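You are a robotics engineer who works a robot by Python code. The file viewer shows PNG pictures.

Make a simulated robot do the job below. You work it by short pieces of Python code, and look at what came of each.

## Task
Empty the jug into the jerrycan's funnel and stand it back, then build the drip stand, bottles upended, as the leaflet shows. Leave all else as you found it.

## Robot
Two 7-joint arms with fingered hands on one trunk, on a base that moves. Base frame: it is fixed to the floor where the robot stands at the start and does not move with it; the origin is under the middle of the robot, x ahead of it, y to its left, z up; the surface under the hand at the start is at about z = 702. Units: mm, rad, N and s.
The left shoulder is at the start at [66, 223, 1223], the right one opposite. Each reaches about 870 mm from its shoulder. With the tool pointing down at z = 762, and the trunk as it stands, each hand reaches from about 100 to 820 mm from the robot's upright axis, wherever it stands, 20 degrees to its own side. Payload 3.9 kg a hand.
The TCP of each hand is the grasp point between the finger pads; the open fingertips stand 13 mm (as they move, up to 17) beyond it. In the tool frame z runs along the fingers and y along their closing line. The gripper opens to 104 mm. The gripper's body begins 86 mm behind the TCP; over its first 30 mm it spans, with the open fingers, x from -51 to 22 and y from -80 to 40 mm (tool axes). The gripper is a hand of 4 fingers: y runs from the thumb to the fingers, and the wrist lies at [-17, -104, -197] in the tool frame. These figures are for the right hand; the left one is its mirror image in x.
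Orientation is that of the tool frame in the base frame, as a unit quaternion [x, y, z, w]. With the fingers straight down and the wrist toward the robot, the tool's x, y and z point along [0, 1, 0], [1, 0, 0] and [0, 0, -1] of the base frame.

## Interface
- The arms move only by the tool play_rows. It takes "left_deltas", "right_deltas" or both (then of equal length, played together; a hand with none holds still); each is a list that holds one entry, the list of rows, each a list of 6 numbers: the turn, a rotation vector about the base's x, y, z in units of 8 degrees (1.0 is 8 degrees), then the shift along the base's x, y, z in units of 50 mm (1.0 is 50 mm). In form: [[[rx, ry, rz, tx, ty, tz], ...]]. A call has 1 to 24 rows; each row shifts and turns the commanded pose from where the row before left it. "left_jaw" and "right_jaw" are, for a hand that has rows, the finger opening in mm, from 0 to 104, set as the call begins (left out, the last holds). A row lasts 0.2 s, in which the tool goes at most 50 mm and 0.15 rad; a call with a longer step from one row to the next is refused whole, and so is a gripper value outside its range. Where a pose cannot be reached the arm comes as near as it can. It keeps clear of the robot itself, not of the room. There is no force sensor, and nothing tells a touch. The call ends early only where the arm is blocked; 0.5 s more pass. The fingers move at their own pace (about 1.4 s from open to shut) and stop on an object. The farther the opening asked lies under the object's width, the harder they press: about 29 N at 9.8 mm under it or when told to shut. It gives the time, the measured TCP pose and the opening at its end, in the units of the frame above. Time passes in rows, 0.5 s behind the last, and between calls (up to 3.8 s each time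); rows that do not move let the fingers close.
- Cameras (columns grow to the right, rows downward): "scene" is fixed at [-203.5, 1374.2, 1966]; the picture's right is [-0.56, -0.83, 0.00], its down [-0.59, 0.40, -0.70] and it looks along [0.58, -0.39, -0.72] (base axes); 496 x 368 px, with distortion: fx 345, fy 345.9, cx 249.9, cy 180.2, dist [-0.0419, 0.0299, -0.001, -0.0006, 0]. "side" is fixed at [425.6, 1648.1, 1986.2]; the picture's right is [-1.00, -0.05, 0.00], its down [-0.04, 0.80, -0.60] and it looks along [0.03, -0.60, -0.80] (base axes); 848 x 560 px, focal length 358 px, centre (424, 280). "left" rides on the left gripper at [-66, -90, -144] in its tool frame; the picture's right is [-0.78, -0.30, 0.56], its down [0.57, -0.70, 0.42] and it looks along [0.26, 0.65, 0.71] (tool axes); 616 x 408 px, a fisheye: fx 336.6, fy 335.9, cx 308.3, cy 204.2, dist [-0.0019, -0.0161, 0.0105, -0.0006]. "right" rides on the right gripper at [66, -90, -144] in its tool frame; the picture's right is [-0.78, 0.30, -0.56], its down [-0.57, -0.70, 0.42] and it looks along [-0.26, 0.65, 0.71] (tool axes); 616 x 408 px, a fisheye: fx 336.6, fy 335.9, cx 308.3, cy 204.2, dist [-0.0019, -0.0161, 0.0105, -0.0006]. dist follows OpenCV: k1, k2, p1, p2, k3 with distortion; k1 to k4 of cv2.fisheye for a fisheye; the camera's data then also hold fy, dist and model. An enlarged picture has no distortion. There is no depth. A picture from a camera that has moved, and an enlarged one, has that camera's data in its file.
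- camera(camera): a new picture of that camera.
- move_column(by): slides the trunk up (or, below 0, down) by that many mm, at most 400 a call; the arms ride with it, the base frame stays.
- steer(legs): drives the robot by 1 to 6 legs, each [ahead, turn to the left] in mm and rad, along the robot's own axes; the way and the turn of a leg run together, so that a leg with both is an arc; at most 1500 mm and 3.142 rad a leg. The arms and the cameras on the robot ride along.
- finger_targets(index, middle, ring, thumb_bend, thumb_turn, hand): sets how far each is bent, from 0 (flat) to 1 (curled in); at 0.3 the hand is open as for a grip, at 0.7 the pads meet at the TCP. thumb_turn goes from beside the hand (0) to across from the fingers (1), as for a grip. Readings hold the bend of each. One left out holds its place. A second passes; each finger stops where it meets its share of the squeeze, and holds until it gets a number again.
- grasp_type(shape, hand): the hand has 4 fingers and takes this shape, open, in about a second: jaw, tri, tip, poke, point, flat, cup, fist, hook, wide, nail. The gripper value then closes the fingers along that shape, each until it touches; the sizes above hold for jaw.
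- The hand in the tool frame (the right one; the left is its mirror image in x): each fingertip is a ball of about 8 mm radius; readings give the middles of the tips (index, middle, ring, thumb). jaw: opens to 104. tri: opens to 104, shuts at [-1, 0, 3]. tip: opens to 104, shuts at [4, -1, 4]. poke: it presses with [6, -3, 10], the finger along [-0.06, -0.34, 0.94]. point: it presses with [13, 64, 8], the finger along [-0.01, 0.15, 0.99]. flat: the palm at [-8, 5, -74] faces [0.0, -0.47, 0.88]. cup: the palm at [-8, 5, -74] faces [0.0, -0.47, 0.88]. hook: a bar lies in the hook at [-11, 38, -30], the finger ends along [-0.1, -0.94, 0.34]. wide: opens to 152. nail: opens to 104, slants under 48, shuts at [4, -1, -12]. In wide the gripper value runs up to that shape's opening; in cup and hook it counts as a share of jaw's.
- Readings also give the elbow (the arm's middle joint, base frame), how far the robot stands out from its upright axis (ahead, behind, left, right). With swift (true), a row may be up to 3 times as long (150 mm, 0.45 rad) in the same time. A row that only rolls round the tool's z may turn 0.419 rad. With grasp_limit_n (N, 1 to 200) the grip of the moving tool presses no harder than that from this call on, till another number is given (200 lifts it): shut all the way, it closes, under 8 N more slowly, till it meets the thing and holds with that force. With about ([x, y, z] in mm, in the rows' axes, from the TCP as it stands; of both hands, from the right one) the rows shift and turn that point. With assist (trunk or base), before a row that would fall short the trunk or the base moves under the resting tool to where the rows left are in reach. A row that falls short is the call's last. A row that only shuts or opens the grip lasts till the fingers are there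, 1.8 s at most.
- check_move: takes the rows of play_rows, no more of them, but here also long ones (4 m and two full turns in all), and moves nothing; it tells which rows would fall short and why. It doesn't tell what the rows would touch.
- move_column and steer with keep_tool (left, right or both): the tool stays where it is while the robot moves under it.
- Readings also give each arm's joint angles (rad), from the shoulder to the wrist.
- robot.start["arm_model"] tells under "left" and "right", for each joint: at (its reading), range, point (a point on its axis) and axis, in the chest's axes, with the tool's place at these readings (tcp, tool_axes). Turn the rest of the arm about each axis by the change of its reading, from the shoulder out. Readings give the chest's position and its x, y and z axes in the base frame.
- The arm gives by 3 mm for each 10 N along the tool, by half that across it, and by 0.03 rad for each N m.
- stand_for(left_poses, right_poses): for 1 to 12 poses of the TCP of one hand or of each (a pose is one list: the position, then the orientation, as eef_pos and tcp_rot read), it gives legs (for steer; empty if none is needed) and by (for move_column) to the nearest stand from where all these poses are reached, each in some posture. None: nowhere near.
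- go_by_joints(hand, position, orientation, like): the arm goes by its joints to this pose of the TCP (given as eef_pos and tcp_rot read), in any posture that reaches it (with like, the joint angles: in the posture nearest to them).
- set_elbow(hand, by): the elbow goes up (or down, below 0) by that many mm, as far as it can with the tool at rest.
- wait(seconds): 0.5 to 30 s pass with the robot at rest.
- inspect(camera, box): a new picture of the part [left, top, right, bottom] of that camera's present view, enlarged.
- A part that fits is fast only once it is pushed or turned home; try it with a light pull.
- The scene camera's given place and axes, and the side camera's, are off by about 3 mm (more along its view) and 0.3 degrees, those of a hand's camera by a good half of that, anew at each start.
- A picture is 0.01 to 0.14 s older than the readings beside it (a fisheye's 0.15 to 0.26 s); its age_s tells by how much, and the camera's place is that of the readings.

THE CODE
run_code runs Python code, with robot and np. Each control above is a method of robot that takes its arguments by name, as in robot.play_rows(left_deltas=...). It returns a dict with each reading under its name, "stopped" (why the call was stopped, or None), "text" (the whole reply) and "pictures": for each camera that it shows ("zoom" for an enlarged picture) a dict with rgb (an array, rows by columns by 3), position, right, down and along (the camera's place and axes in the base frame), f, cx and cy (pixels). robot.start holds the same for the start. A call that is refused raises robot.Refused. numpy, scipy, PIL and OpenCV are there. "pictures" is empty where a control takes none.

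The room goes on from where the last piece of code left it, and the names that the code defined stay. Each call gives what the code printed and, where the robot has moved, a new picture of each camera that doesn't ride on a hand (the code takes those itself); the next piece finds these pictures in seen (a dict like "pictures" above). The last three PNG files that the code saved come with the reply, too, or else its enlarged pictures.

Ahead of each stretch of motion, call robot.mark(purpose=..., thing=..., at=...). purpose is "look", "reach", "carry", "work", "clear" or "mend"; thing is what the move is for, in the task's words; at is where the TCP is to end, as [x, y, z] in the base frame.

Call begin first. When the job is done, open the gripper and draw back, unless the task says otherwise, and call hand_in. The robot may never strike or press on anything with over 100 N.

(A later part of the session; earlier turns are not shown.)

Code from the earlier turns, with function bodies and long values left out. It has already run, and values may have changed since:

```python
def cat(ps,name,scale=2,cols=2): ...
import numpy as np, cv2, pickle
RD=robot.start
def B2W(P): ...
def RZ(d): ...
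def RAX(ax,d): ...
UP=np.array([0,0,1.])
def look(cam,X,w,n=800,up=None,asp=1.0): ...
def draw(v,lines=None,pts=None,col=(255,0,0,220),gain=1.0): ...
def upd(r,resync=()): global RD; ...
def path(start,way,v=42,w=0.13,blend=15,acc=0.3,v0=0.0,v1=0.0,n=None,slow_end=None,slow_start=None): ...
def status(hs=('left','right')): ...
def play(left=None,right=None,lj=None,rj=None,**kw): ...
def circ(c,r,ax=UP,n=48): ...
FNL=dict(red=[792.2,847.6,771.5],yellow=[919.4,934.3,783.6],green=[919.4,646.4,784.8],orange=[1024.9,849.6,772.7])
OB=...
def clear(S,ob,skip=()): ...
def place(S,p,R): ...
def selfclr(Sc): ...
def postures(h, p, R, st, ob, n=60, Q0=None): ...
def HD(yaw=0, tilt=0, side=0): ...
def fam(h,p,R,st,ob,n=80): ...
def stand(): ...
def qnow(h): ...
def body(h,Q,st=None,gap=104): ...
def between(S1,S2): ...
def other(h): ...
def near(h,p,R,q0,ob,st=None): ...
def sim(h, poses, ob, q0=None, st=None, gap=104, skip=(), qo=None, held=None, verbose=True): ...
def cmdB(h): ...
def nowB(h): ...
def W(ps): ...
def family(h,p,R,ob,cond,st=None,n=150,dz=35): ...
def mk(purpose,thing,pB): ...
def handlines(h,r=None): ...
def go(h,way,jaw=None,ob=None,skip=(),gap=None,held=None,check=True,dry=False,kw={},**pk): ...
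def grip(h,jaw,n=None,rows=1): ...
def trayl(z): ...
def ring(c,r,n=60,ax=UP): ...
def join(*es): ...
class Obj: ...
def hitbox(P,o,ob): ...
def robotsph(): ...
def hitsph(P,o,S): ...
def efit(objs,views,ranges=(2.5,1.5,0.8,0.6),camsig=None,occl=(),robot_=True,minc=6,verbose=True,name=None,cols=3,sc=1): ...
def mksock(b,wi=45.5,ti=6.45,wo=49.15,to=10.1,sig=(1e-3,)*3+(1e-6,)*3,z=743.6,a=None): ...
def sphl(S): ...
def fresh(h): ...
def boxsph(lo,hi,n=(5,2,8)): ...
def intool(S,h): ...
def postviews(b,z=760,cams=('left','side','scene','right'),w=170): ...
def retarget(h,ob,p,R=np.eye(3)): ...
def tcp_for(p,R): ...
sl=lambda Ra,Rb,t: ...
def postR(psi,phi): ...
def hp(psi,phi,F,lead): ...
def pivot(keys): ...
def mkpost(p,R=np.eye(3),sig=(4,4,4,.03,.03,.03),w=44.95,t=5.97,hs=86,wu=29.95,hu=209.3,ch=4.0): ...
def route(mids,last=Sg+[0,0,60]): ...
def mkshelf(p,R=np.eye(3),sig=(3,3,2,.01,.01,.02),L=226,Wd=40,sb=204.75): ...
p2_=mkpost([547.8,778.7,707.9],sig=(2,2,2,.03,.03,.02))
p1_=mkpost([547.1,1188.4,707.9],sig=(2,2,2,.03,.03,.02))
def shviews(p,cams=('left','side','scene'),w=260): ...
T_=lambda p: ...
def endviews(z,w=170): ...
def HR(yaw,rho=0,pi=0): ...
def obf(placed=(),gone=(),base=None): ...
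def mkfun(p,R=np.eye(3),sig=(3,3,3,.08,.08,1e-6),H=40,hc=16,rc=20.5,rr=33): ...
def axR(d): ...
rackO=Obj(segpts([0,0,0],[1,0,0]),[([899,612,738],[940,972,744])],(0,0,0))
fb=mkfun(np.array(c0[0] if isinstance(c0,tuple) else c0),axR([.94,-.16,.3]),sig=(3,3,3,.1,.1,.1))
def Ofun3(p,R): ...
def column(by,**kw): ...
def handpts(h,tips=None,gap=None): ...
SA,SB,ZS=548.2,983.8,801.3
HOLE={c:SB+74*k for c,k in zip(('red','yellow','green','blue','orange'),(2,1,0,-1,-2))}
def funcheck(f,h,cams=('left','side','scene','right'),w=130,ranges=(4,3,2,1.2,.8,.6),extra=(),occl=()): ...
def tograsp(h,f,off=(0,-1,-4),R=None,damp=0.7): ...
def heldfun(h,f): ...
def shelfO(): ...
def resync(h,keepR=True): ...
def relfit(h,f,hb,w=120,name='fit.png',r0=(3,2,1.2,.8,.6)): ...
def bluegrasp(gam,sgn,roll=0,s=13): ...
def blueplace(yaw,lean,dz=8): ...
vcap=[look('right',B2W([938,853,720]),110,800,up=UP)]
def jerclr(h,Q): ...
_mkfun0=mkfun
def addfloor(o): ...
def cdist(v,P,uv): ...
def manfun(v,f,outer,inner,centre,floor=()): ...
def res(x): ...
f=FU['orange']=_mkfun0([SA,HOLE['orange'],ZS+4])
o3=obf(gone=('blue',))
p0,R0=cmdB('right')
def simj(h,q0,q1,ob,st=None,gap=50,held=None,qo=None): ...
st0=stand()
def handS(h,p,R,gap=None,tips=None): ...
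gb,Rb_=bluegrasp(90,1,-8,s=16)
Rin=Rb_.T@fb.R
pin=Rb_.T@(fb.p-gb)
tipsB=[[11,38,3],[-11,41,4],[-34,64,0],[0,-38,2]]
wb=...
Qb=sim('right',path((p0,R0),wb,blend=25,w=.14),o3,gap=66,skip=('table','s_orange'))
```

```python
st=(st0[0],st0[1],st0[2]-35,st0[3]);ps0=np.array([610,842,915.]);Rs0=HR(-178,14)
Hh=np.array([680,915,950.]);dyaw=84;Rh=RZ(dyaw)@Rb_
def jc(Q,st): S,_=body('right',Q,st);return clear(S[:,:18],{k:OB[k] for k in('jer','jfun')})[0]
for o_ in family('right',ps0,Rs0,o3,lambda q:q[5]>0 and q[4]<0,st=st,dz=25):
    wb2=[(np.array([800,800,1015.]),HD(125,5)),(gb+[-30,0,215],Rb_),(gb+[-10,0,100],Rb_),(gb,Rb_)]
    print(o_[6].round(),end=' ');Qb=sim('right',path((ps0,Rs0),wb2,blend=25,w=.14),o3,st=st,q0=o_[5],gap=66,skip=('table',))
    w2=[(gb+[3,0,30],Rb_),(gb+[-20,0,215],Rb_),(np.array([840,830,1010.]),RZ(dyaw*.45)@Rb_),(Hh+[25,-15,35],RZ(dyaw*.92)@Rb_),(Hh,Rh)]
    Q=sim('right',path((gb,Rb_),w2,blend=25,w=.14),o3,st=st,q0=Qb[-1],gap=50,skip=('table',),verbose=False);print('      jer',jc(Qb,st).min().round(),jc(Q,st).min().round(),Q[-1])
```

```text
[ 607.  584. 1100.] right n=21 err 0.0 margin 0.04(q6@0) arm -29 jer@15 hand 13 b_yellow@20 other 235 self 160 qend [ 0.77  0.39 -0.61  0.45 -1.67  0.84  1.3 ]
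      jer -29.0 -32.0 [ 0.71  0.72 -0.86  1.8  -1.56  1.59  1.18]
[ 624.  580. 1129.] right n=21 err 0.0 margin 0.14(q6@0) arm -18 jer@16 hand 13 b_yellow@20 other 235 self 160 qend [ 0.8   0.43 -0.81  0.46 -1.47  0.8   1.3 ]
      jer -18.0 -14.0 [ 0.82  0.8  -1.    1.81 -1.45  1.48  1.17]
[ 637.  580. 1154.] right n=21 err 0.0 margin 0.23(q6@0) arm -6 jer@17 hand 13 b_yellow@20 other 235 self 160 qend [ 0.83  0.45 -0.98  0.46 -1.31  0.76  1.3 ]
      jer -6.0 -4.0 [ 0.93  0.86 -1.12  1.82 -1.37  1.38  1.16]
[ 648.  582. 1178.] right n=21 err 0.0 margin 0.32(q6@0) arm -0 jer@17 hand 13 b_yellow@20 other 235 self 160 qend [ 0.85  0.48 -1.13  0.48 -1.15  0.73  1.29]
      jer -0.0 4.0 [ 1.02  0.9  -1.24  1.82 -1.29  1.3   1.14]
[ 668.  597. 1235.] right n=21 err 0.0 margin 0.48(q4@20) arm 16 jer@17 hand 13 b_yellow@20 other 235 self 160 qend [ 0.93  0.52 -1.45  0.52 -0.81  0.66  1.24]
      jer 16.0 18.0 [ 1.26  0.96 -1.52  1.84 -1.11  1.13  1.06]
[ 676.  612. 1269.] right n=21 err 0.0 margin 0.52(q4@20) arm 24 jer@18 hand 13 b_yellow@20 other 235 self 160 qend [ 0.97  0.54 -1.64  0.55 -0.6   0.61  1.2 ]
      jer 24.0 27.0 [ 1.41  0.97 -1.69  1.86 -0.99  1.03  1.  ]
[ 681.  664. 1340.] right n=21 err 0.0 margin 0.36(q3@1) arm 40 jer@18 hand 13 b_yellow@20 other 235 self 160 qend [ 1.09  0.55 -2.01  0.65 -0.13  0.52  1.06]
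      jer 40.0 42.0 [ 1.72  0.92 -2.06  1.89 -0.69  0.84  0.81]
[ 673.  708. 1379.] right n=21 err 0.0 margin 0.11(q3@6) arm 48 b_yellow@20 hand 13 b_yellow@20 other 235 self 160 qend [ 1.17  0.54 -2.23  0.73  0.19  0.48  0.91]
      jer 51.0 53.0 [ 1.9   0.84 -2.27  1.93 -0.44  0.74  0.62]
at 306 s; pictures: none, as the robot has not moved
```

```python
ps0=p0+[0,4,52];Rs0=R0
for dz in (0,-20):
  st=(st0[0],st0[1],st0[2]+dz,st0[3]);print('dz',dz)
  for o_ in family('right',ps0+[0,0,dz],Rs0,o3,lambda q:q[5]>0 and q[4]<0,st=st,dz=25)[-5:]:
    wb2=[(np.array([660,840,960.]),HR(-190,10)),(np.array([800,800,1015.]),HD(125,5)),(gb+[-30,0,215],Rb_),(gb+[-10,0,100],Rb_),(gb,Rb_)]
    print(o_[6].round(),end=' ');Qb=sim('right',path((ps0+[0,0,dz],Rs0),wb2,blend=25,w=.14),o3,st=st,q0=o_[5],gap=66,skip=('table',))
    Q=sim('right',path((gb,Rb_),w2,blend=25,w=.14),o3,st=st,q0=Qb[-1],gap=50,skip=('table',),verbose=False);print('      jer',jc(Qb,st).min().round(),jc(Q,st).min().round(),Q[-1])
```

```text
dz 0
[ 654.  637. 1177.] right n=23 err 2.4 margin 0.03(q4@22) arm 25 jer@18 hand 14 rack@22 other 194 self 159 qend [ 0.89  0.25 -1.12  0.06 -0.97  0.76  1.  ]
      jer 25.0 28.0 [ 1.01  0.88 -1.31  1.78 -1.31  1.24  1.09]
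[ 680.  666. 1233.] right n=23 err 1.9 margin 0.05(q4@22) arm 37 jer@19 hand 15 b_yellow@22 other 194 self 159 qend [ 0.9   0.26 -1.51  0.09 -0.57  0.75  1.  ]
      jer 37.0 33.0 [ 1.1   0.9  -1.42  1.78 -1.24  1.17  1.07]
[ 686.  680. 1254.] right n=23 err 1.6 margin 0.08(q4@22) arm 40 jer@19 hand 14 b_yellow@22 other 194 self 159 qend [ 0.91  0.28 -1.66  0.11 -0.43  0.74  1.  ]
      jer 40.0 31.0 [ 1.07  0.9  -1.38  1.78 -1.26  1.19  1.07]
[ 689.  747. 1325.] right n=23 err 0.1 margin 0.22(q4@22) arm 48 b_yellow@22 hand 13 b_yellow@22 other 194 self 159 qend [ 0.97  0.33 -2.08  0.25  0.02  0.66  0.96]
      jer 54.0 55.0 [ 1.64  0.87 -2.07  1.84 -0.72  0.8   0.78]
[ 680.  781. 1350.] right n=23 err 0.0 margin 0.17(q3@7) arm 48 b_yellow@22 hand 13 b_yellow@22 other 194 self 159 qend [ 1.02  0.36 -2.25  0.36  0.22  0.61  0.91]
      jer 61.0 62.0 [ 1.77  0.81 -2.23  1.87 -0.52  0.72  0.65]
dz -20
[ 654.  637. 1157.] right n=23 err 0.0 margin 0.29(q6@0) arm 12 jer@19 hand 13 b_yellow@22 other 194 self 158 qend [ 0.86  0.41 -1.13  0.35 -1.09  0.73  1.19]
      jer 12.0 16.0 [ 1.02  0.9  -1.28  1.81 -1.29  1.27  1.12]
[ 680.  666. 1213.] right n=23 err 0.0 margin 0.37(q4@22) arm 26 jer@19 hand 13 b_yellow@22 other 194 self 158 qend [ 0.92  0.45 -1.49  0.4  -0.72  0.67  1.16]
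      jer 26.0 28.0 [ 1.28  0.94 -1.58  1.83 -1.1   1.08  1.04]
[ 686.  680. 1234.] right n=23 err 0.0 margin 0.39(q4@22) arm 31 jer@19 hand 13 b_yellow@22 other 194 self 158 qend [ 0.94  0.46 -1.61  0.43 -0.58  0.64  1.14]
      jer 31.0 33.0 [ 1.37  0.95 -1.69  1.83 -1.02  1.02  0.99]
[ 689.  747. 1305.] right n=23 err 0.0 margin 0.29(q3@0) arm 46 jer@20 hand 13 b_yellow@22 other 194 self 158 qend [ 1.06  0.49 -2.03  0.55 -0.07  0.55  1.01]
      jer 46.0 49.0 [ 1.7   0.89 -2.09  1.87 -0.68  0.81  0.78]
[ 680.  781. 1330.] right n=23 err 0.0 margin 0.17(q3@11) arm 48 b_yellow@22 hand 13 b_yellow@22 other 194 self 158 qend [ 1.11  0.49 -2.2   0.61  0.16  0.52  0.92]
      jer 54.0 55.0 [ 1.83  0.84 -2.24  1.9  -0.49  0.74  0.65]
at 306 s; pictures: none, as the robot has not moved
```

```python
p,R=cmdB('right')
r=play(right=W([(p+[-0.5,-0.5,-3],R)]))
mk('clear','orange funnel',p+[0,8,66])
r=grip('right',82)
r=go('right',[(p+[0,8,66],R)],v=24,blend=0)
mk('reach','blue funnel',gb)
r=column(-15)
r=upd(robot.set_elbow(hand='right',by=85));r=upd(robot.grasp_type(shape='jaw',hand='right'));status()
f.p=np.array([SA,HOLE['orange'],ZS]);f.R=np.eye(3)
vs=funcheck(f,'right',extra=[shelfO()],occl=[p1_,p2_],cams=('side','scene','right'))
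OBb=obf(gone=('blue',))
wb2=[(np.array([660,840,960.]),HR(-190,10)),(np.array([800,800,1015.]),HD(125,5)),(gb+[-30,0,215],Rb_),(gb+[-12,0,110],Rb_),(gb+[-6,0,55],Rb_)]
Q=sim('right',path(cmdB('right'),wb2+[(gb,Rb_)],blend=25,w=.14),OBb,gap=66,skip=('table',));print(jerclr('right',Q).round())
```

```text
right gap 82.3 tips [[11.0, 47.5, 4.1], [-10.3, 48.0, 4.1], [-29.9, -7.3, -53.7], [0.2, -50.1, 3.6]] bend [0.38, 0.39, 0.95, 0.39, 0.99]
trunk moved -13.899999999999864
left B [ 779.77 1215.67  885.2 ] err [-0.23  0.67  0.2 ] [ 0.05 -0.25  0.27] gap 79.1 q [ 1.47  0.94 -2.15  1.19 -0.88  1.46  0.21] elb [ 634.79 1304.85 1293.2 ]
right B [551.12 847.74 890.3 ] err [0.42 1.61 1.38] [-0.05 -0.08 -0.23] gap 93.6 q [ 1.71  0.33 -2.21  1.75 -0.85  1.21  1.16] elb [ 689.05  734.76 1310.6 ]
t 312.6 chest [ 306.78  922.66 1270.1 ] base [76.5, 966.9, 0.261]
[v0 o1 n17 0.07] [v1 o0 n3 0.07] [v1 o1 n1 0.14] [v2 o0 n77 0.16] [v2 o1 n117 0.02]
 obj 0 p [546.46 839.78 800.24] rot [ 4.98 -0.18 -0.  ] +- [0.27 0.44 0.44] [0.8  0.24 0.  ]
 obj 1 p [548.56 983.82 801.25] rot [-0.01  0.04  0.14] +- [0.2  0.22 0.26] [0.06 0.11 0.05]
rim in tool [-10.83   3.94  50.41] axis [-0.   -0.09  1.  ] spout tip [546.54 841.86 776.33]
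right n=23 err 0.0 margin 0.36(q3@0) arm 45 jer@20 hand 13 b_yellow@22 other 195 self 146 qend [ 1.03  0.47 -1.97  0.5  -0.15  0.57  1.03]
[221. 220. 218. 215. 208. 200. 193. 186. 180. 174. 167. 158. 149. 140. 132. 122. 101.  77.  59.  46.  45.  50.  56.]
at 316 s; pictures: scene, side, fit.png
```

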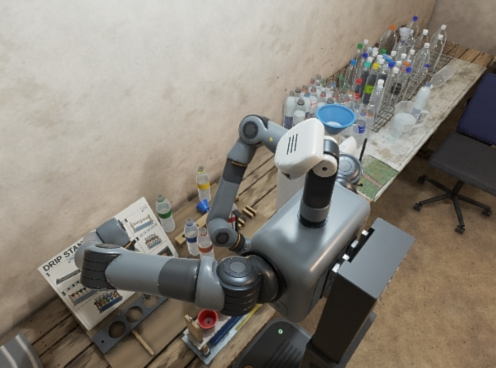

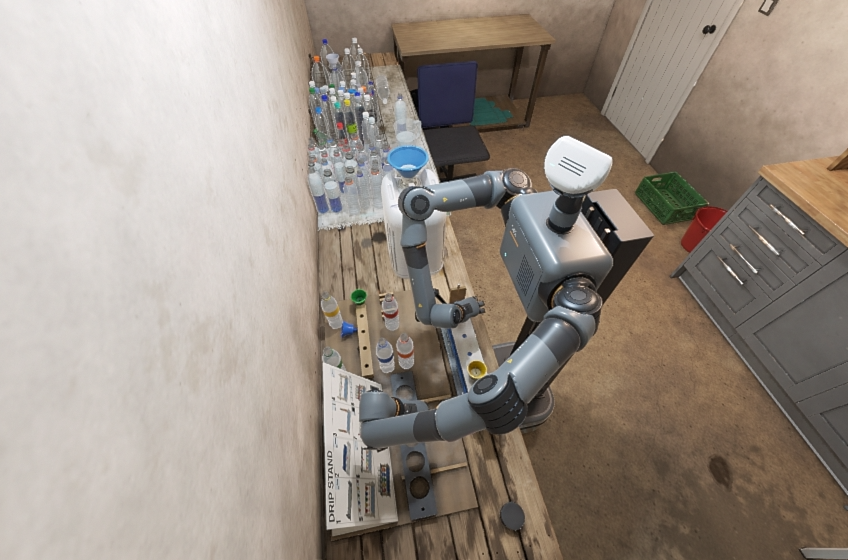

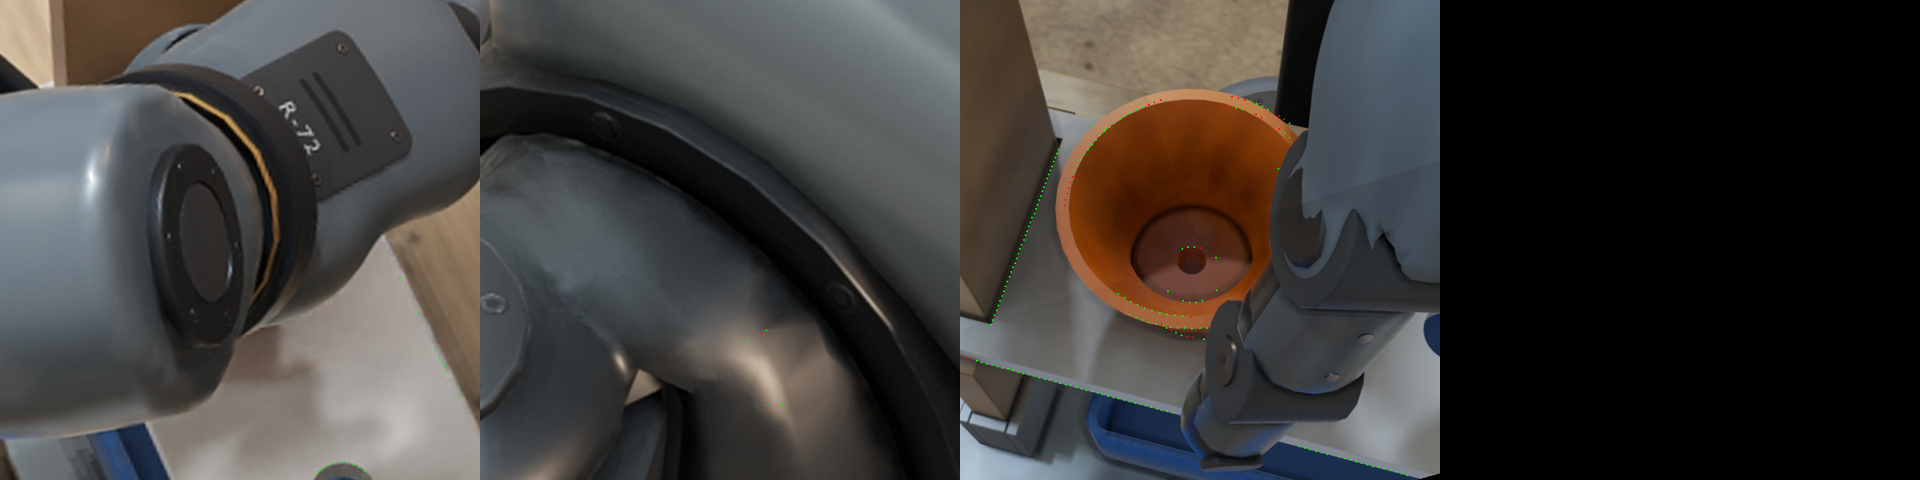

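```python
r=go('right',wb2,jaw=66,blend=25,w=.14,slow_end=(60,20));status(('right',));print(r['right_fingertips'],r['right_bend'],jerclr('right',qnow('right')))
fb=_mkfun0(fb.p,fb.R,sig=(3,3,3,.1,.1,.1))
vs=[look(c,B2W(fb.p+[10,0,20]),150,640,up=UP) for c in ('right','side','scene')]
efit([fb],vs,ranges=(4,3,2,1.2,.8,.6),name='fit.png',occl=[rackO]);print(fb.R[:,2])
f=_mkfun0([SA,HOLE['orange'],ZS]);efit([f],[look(c,B2W(f.p+[0,0,20]),130,600,up=UP) for c in ('side','scene')],name='c.png',cols=2,occl=[p2_])
vcap.append(look('right',B2W([930,853,720]),130,900,up=UP));cat([vcap[-1],draw(look('right',B2W([975,780,760]),300,900,up=UP),handlines('right'))],'g.png',1,2)
```

```text
right B [970.25 765.89 790.1 ] err [ 0.53  2.71 -0.35] [ 0.06 -0.01 -0.09] gap 67.5 q [ 1.17  0.68 -1.98  0.86 -0.27  0.47  1.18] elb [ 652.6   593.38 1190.9 ]
t 323.3 chest [ 306.34  922.97 1272.6 ] base [76.5, 966.9, 0.261]
[[9.2, 40.4, 3.8], [-10.7, 41.0, 3.7], [-33.0, 41.1, 0.6], [0.3, -42.6, 2.5]] [0.45, 0.44, 0.44, 0.44, 0.99] [46.78]
[v0 o0 n215 0.04] [v1 o0 n64 0.17] [v2 o0 n177 0.07]
 obj 0 p [962.38 763.62 726.17] rot [ 7.12 72.75 -0.09] +- [0.28 0.32 0.49] [1.1  0.17 0.36]
[ 0.95 -0.09  0.29]
[v0 o0 n309 0.11] [v1 o0 n8 0.45]
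 obj 0 p [547.94 834.19 799.67] rot [ 0.08 -0.06 -0.  ] +- [0.24 0.46 0.61] [0.12 0.13 0.  ]
at 323 s; pictures: scene, side, fit.png, c.png, g.png
```

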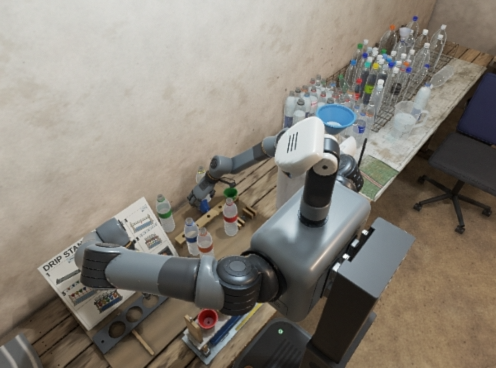

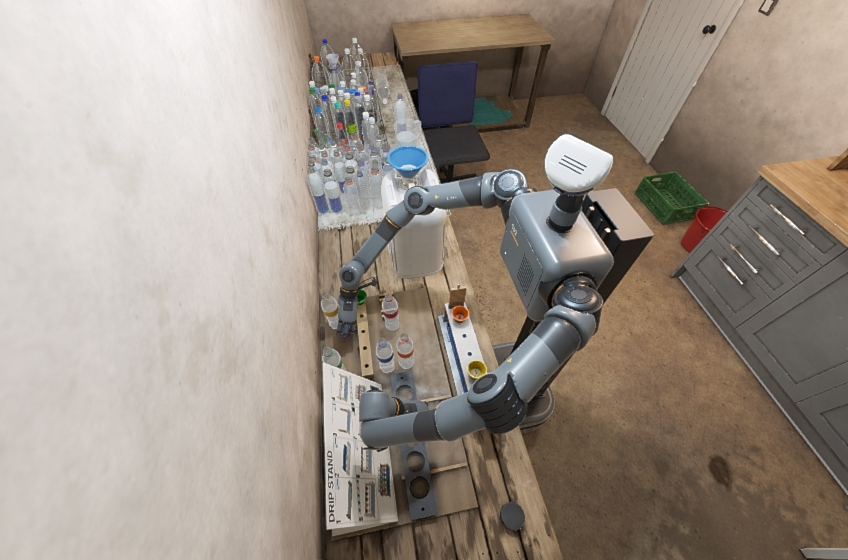

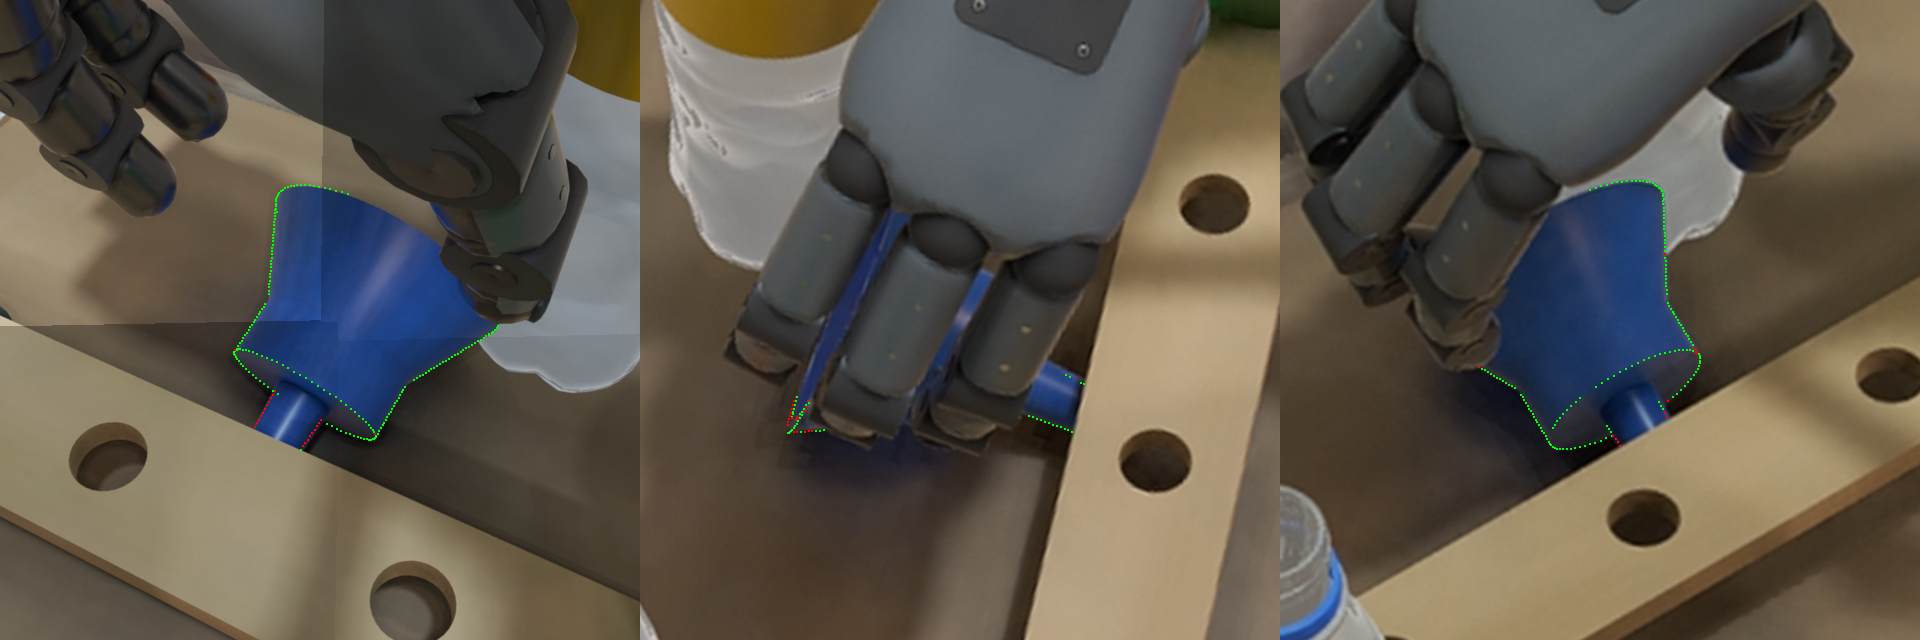

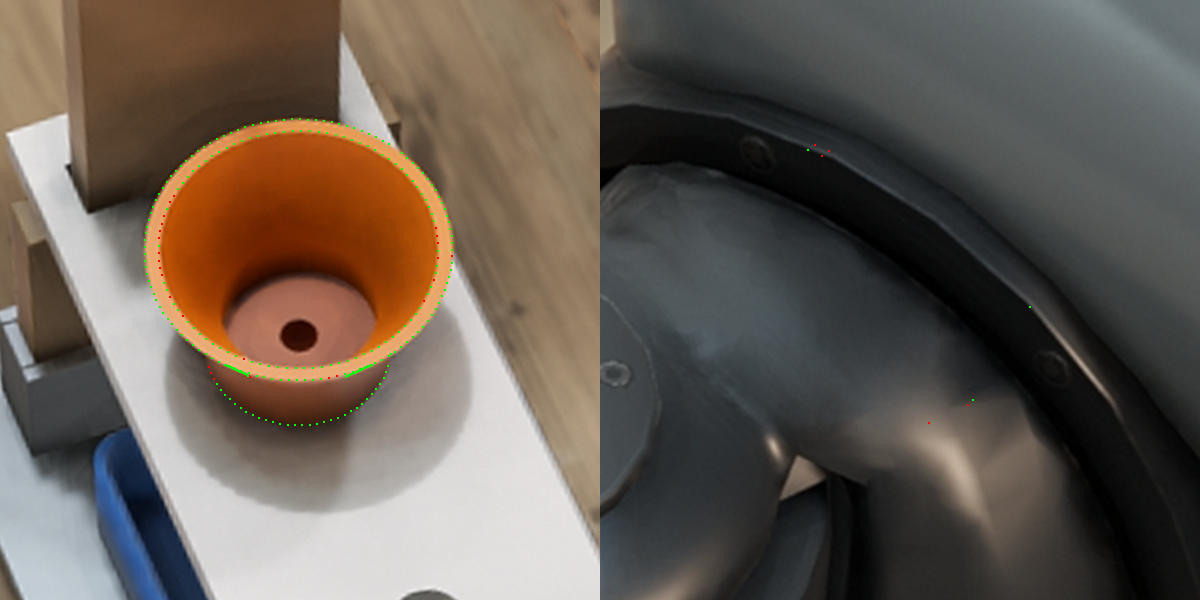

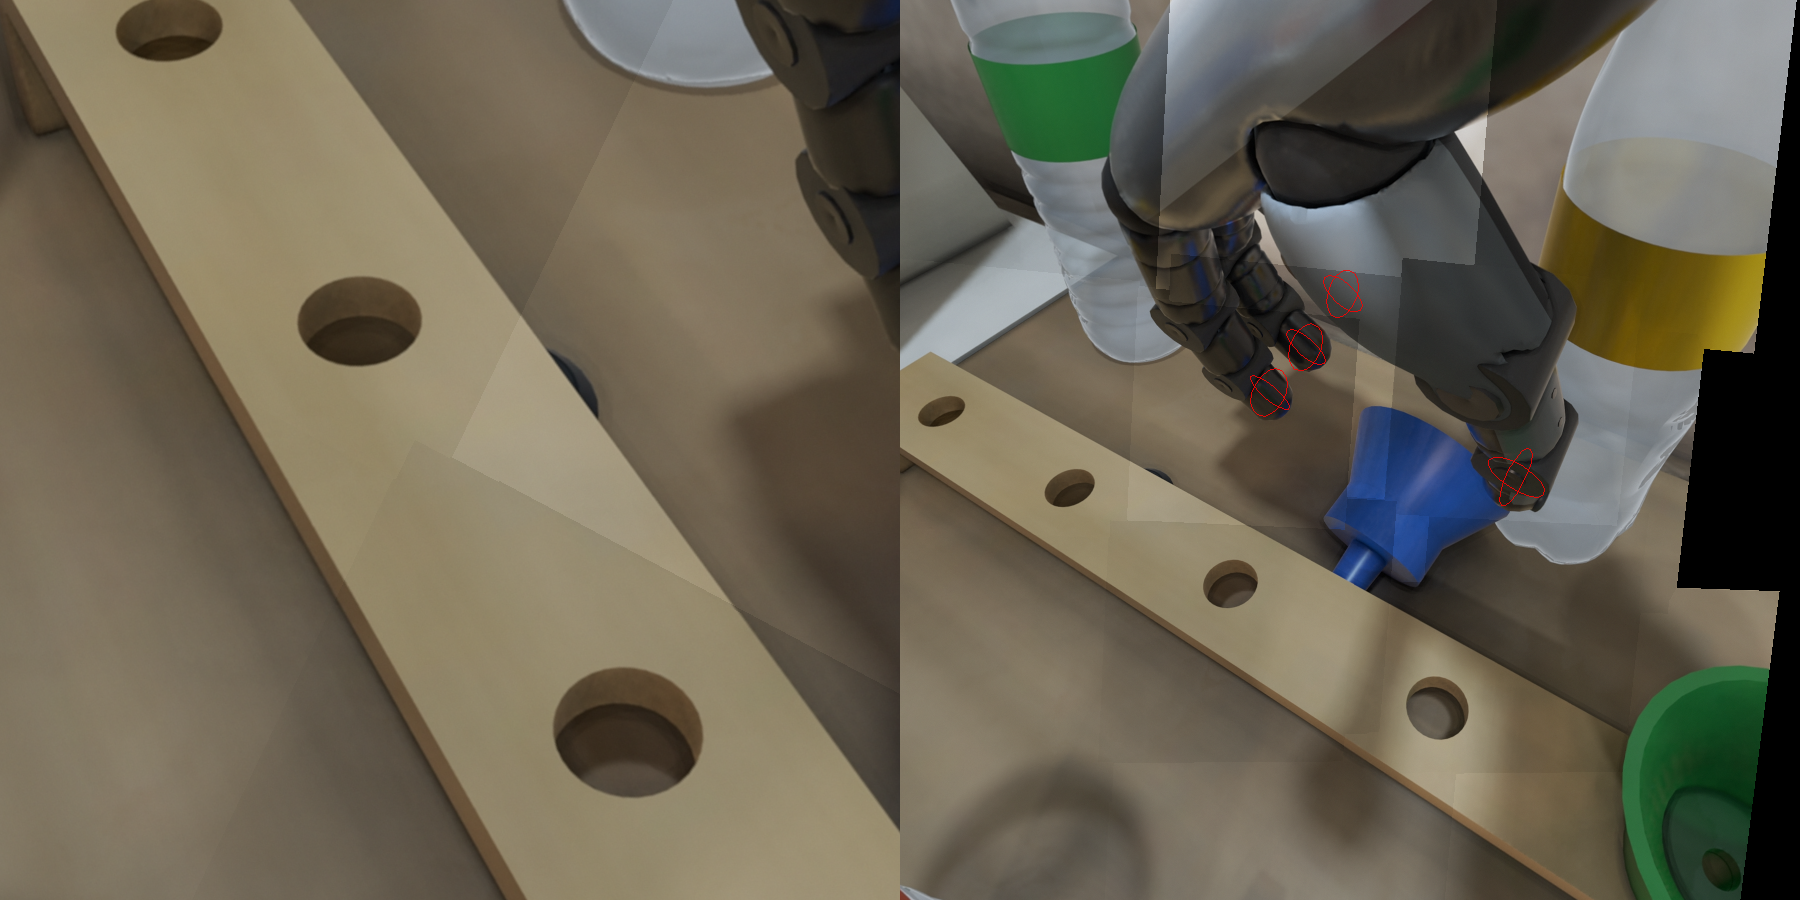

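```python
fb.p=np.array([961.9,763.9,727.2]);u=fb.R[:,2]
gb=fb.p+u*16-Rb_[:,2]*3+Rb_[:,1]*2.5;pn,Rn=nowB('right');pc,_=cmdB('right');gc=gb+(pc-pn)*0.8
r=go('right',[(gc+[-2,0,25],Rb_),(gc,Rb_)],v=14,blend=5,slow_end=(12,7));status(('right',))
r=upd(robot.finger_targets(index=0.7,middle=0.7,thumb_bend=0.7,ring=0.28,hand='right'));print(r['right_fingertips'],r['right_bend']);status(('right',))
vs=[look(c,B2W(fb.p+[10,0,15]),130,640,up=UP) for c in ('right','side','scene')]
efit([fb],vs,ranges=(4,3,2,1.2,.8,.6),name='fit.png',occl=[rackO]);print(fb.R[:,2])
pn,Rn=nowB('right')
for t in r['right_fingertips']:
    q=fb.R.T@(pn+Rn@t-fb.p);print('s',q[2].round(1),'r',np.hypot(q[0],q[1]).round(1),'ang',np.degrees(np.arctan2(q[1],q[0])).round())
```

```text
right B [976.51 764.95 735.1 ] err [0.26 1.77 0.45] [ 0.16 -0.02  0.04] gap 67.5 q [ 1.01  0.44 -1.95  0.45 -0.16  0.59  1.03] elb [ 636.53  646.93 1130.8 ]
t 325.2 chest [ 306.36  923.07 1272.6 ] base [76.5, 966.9, 0.261]
[[10.0, 34.2, 5.8], [-11.7, 35.4, 6.7], [-34.4, 54.1, -0.5], [3.2, -20.9, 4.5]] [0.48, 0.47, 0.35, 0.64, 0.99]
right B [976.34 765.09 735.1 ] err [0.09 1.92 0.45] [ 0.08 -0.02 -0.21] gap 40.4 q [ 1.01  0.45 -1.95  0.45 -0.16  0.59  1.03] elb [ 636.53  646.93 1130.8 ]
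t 326.5 chest [ 306.36  923.07 1272.6 ] base [76.5, 966.9, 0.261]
[v0 o0 n50 0.26] [v2 o0 n35 0.24]
 obj 0 p [958.78 761.86 728.56] rot [ 4.94 72.66  1.5 ] +- [0.48 0.36 0.6 ] [5.46 0.51 1.71]
[ 0.95 -0.05  0.3 ]
s 10.0 r 38.8 ang 71.0
s 31.8 r 39.1 ang 69.0
s 55.4 r 56.4 ang 78.0
s 14.3 r 17.0 ang -94.0
at 326 s; pictures: scene, side, fit.png
```

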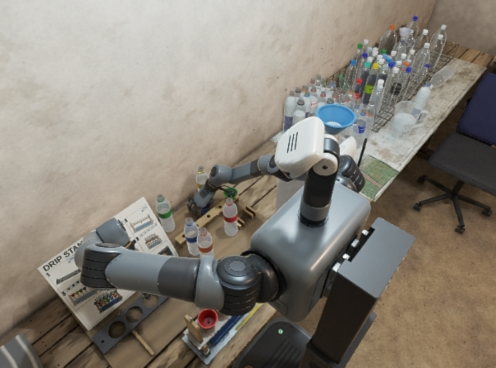

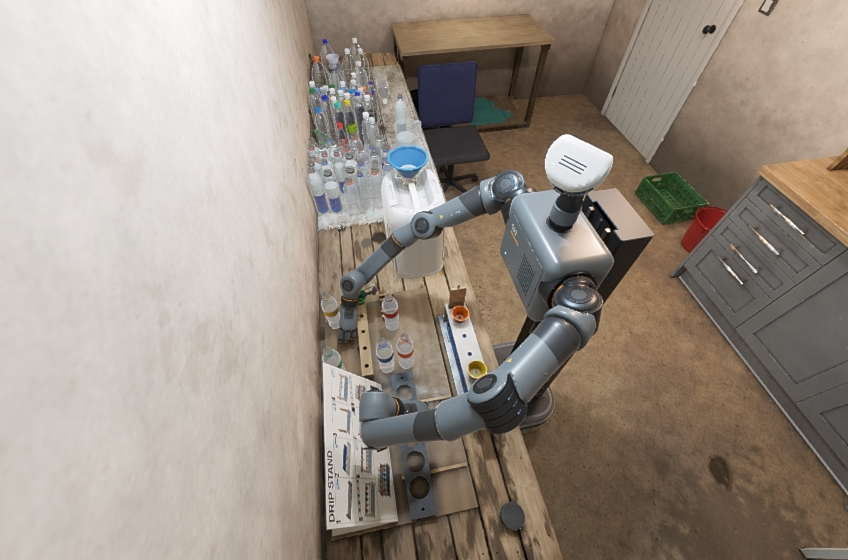

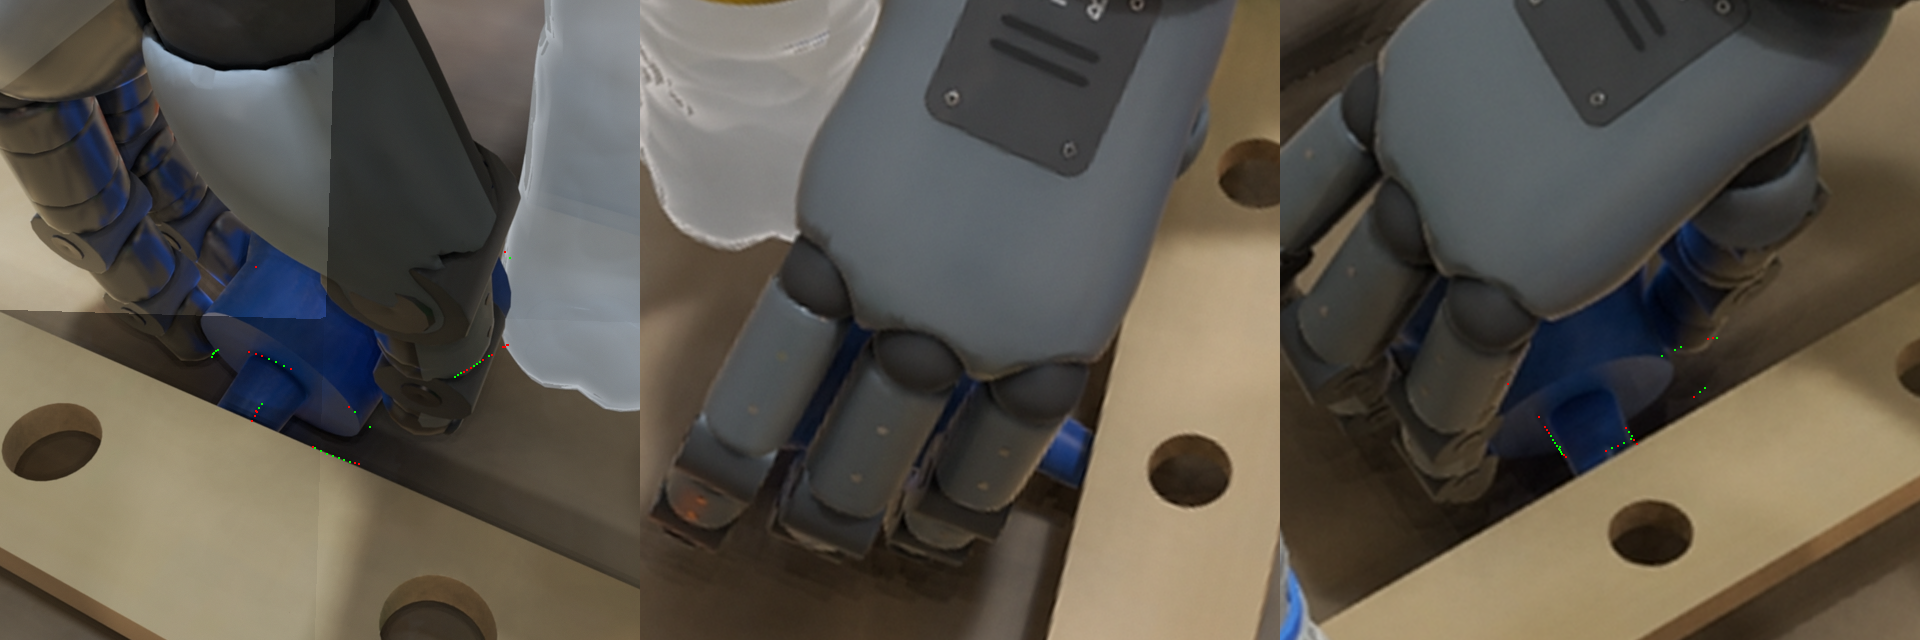

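```python
import inspect as _ins
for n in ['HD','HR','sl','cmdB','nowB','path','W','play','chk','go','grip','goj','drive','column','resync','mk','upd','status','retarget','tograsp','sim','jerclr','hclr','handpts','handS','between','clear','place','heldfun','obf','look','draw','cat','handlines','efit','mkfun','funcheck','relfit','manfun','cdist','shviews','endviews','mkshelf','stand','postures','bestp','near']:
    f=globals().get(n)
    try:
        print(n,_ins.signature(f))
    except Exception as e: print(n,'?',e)
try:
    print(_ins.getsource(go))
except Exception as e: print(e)
status()
print(fb.__dict__.keys() if hasattr(fb,'__dict__') else fb)
```

```text
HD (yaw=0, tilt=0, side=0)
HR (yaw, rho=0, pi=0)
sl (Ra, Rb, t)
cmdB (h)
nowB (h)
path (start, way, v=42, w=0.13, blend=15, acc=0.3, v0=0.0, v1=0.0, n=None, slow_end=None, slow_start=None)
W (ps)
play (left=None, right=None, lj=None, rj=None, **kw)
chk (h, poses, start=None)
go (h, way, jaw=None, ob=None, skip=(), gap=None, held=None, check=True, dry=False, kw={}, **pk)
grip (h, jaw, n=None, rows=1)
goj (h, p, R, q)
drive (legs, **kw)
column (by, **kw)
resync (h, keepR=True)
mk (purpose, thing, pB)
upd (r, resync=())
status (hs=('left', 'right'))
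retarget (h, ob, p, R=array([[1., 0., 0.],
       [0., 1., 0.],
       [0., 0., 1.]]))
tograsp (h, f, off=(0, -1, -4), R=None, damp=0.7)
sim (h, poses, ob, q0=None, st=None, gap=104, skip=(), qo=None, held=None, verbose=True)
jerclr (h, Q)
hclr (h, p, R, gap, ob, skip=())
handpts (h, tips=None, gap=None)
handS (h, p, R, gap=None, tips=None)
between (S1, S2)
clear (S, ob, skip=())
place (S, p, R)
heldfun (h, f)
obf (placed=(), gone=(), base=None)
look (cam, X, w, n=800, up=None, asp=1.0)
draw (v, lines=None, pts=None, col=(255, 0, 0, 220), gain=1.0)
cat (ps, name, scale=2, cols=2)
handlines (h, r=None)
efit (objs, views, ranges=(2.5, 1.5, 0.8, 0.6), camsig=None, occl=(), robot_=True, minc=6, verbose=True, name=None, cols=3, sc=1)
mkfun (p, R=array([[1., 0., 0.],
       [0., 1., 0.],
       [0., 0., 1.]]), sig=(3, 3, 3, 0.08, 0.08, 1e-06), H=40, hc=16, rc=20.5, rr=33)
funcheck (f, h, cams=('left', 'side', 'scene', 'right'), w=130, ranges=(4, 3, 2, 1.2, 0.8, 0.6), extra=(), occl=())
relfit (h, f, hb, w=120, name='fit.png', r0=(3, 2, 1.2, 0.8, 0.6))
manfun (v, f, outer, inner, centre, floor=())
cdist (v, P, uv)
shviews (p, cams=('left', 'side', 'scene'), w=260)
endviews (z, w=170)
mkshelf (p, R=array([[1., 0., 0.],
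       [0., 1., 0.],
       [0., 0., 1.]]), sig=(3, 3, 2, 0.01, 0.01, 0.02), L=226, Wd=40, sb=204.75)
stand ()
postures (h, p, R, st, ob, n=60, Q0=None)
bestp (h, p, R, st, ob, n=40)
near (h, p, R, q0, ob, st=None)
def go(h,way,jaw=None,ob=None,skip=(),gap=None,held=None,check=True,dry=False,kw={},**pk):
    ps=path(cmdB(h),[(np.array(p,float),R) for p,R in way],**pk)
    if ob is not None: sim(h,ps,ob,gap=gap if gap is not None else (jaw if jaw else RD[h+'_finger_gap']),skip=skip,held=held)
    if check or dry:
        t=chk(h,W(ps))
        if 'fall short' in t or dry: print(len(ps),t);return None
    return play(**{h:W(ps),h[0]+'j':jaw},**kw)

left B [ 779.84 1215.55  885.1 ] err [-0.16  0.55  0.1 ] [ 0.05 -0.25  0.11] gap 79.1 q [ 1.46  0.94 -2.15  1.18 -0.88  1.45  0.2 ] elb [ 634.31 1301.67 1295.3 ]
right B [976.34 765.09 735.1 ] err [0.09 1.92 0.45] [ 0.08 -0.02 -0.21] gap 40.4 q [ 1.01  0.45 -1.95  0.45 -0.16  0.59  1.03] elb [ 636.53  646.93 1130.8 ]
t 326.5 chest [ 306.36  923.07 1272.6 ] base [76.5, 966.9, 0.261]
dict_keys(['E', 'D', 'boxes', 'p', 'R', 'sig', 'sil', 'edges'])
at 326 s; pictures: none, as the robot has not moved
```

```python
fb.p=np.array([964,771,729.]);
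print(fb.R.round(2))
vs=[look(c,B2W(np.array([975,768,735.])),170,600,up=UP) for c in ('right','side','scene')]
cat(vs,'a.png',1,3)
```

```text
[[ 0.3   0.03  0.95]
 [ 0.07  1.   -0.05]
 [-0.95  0.08  0.3 ]]
at 326 s; pictures: a.png
```

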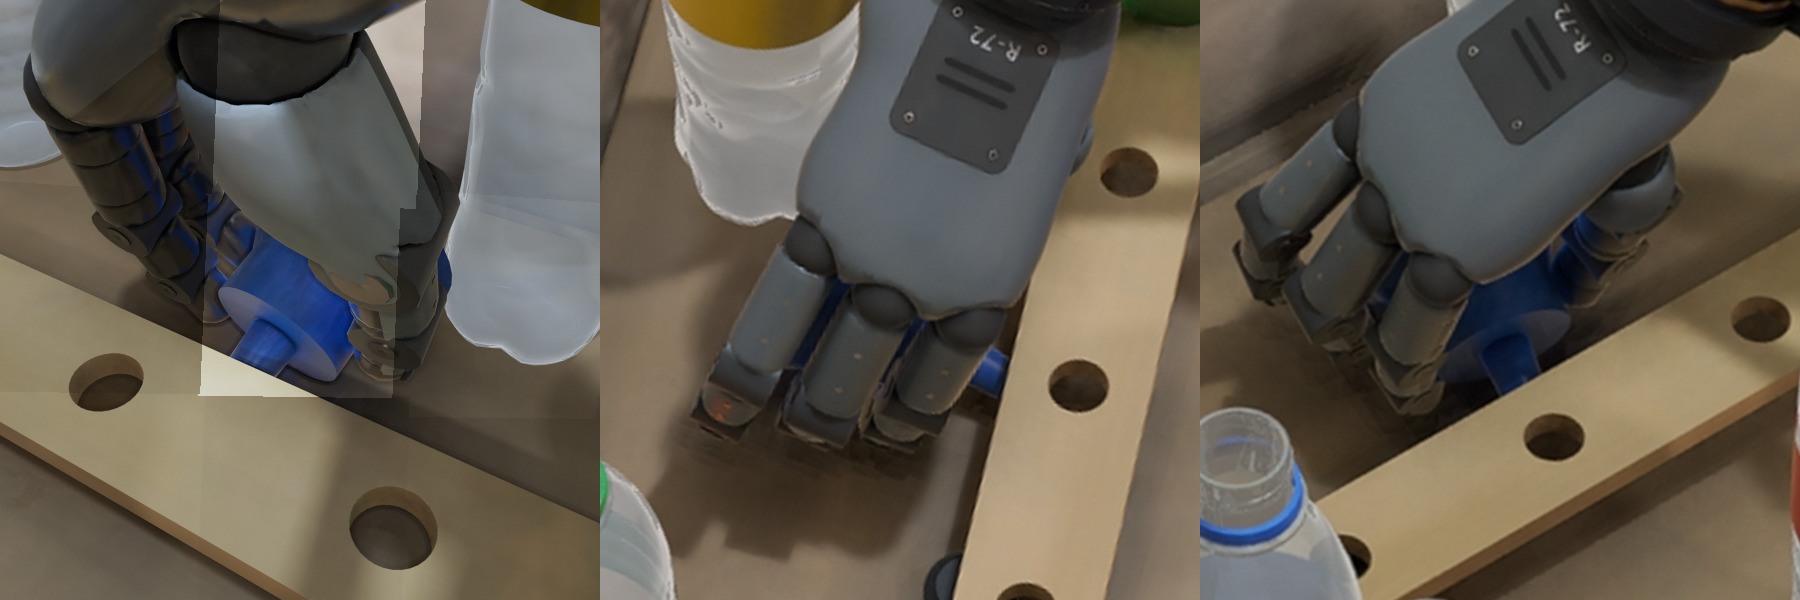

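```python
vs=[look(c,B2W(np.array([960,770,730.])),80,600,up=UP) for c in ('right','side','scene')]
def funlines(f):
    L=[circ([0,0,z],r_,UP,60) for z,r_ in((0,20.5),(16,20.5),(40,33),(-24,5.5),(0,7))]
    return [B2W(l@f.R.T+f.p) for l in L]
cat([draw(v,funlines(fb)) for v in vs],'a.png',1,3)
print(fb.p,fb.R[:,2])
```

```text
[964. 771. 729.] [ 0.95 -0.05  0.3 ]
at 326 s; pictures: a.png
```

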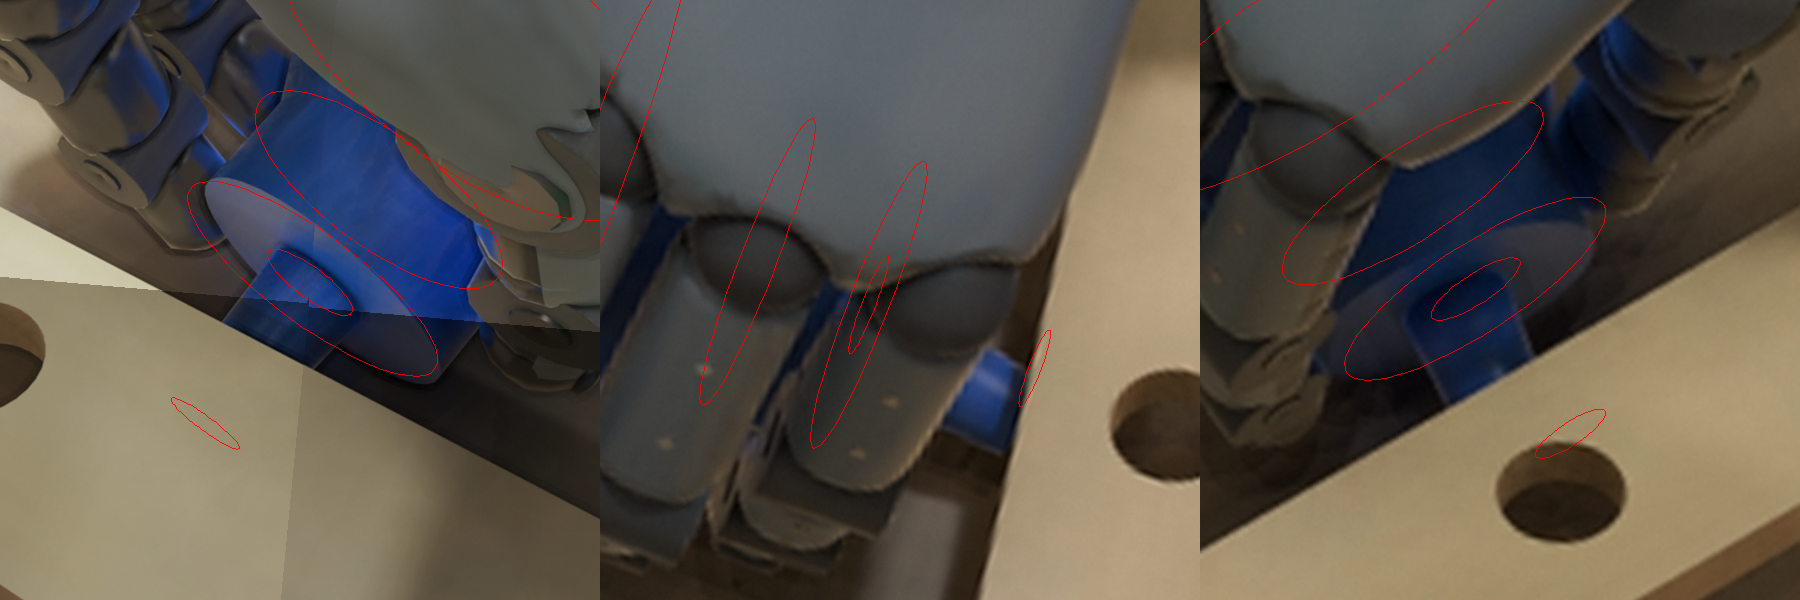

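```python
fb.p=np.array([963.5,773.5,728.5])
gb,Rb_=cmdB('right');print(gb)
OB.pop('f_blue',None)
mk('carry','blue funnel',gb+[2,4,45])
pn0,Rn0=nowB('right')
relb=(Rn0.T@(fb.p-pn0),Rn0.T@fb.R)
r=go('right',[(gb+[4,3,5],Rb_),(gb+[4,4,22],Rb_),(gb+[2,4,45],Rb_)],v=10,blend=4)
status(('right',));print(RD['right_fingertips'])
pn,Rn=nowB('right');fb.p=pn+Rn@relb[0];fb.R=Rn@relb[1]
vs=[look(c,B2W(fb.p+fb.R[:,2]*10),130,600,up=UP) for c in ('right','side','scene')]
cat([draw(v,funlines(fb)) for v in vs],'a.png',1,3)
```

```text
[976.25 763.18 734.65]
right B [978.47 766.63 780.8 ] err [ 0.22 -0.55  1.15] [ 0.08 -0.02 -0.21] gap 39.0 q [ 1.13  0.62 -1.96  0.75 -0.26  0.51  1.16] elb [ 652.98  609.04 1178.2 ]
t 328.4 chest [ 306.36  923.07 1272.6 ] base [76.5, 966.9, 0.261]
[[10.1, 34.5, 6.3], [-10.8, 34.1, 8.2], [-34.4, 54.1, -0.5], [4.7, -19.2, 4.4]]
at 328 s; pictures: scene, side, a.png
```

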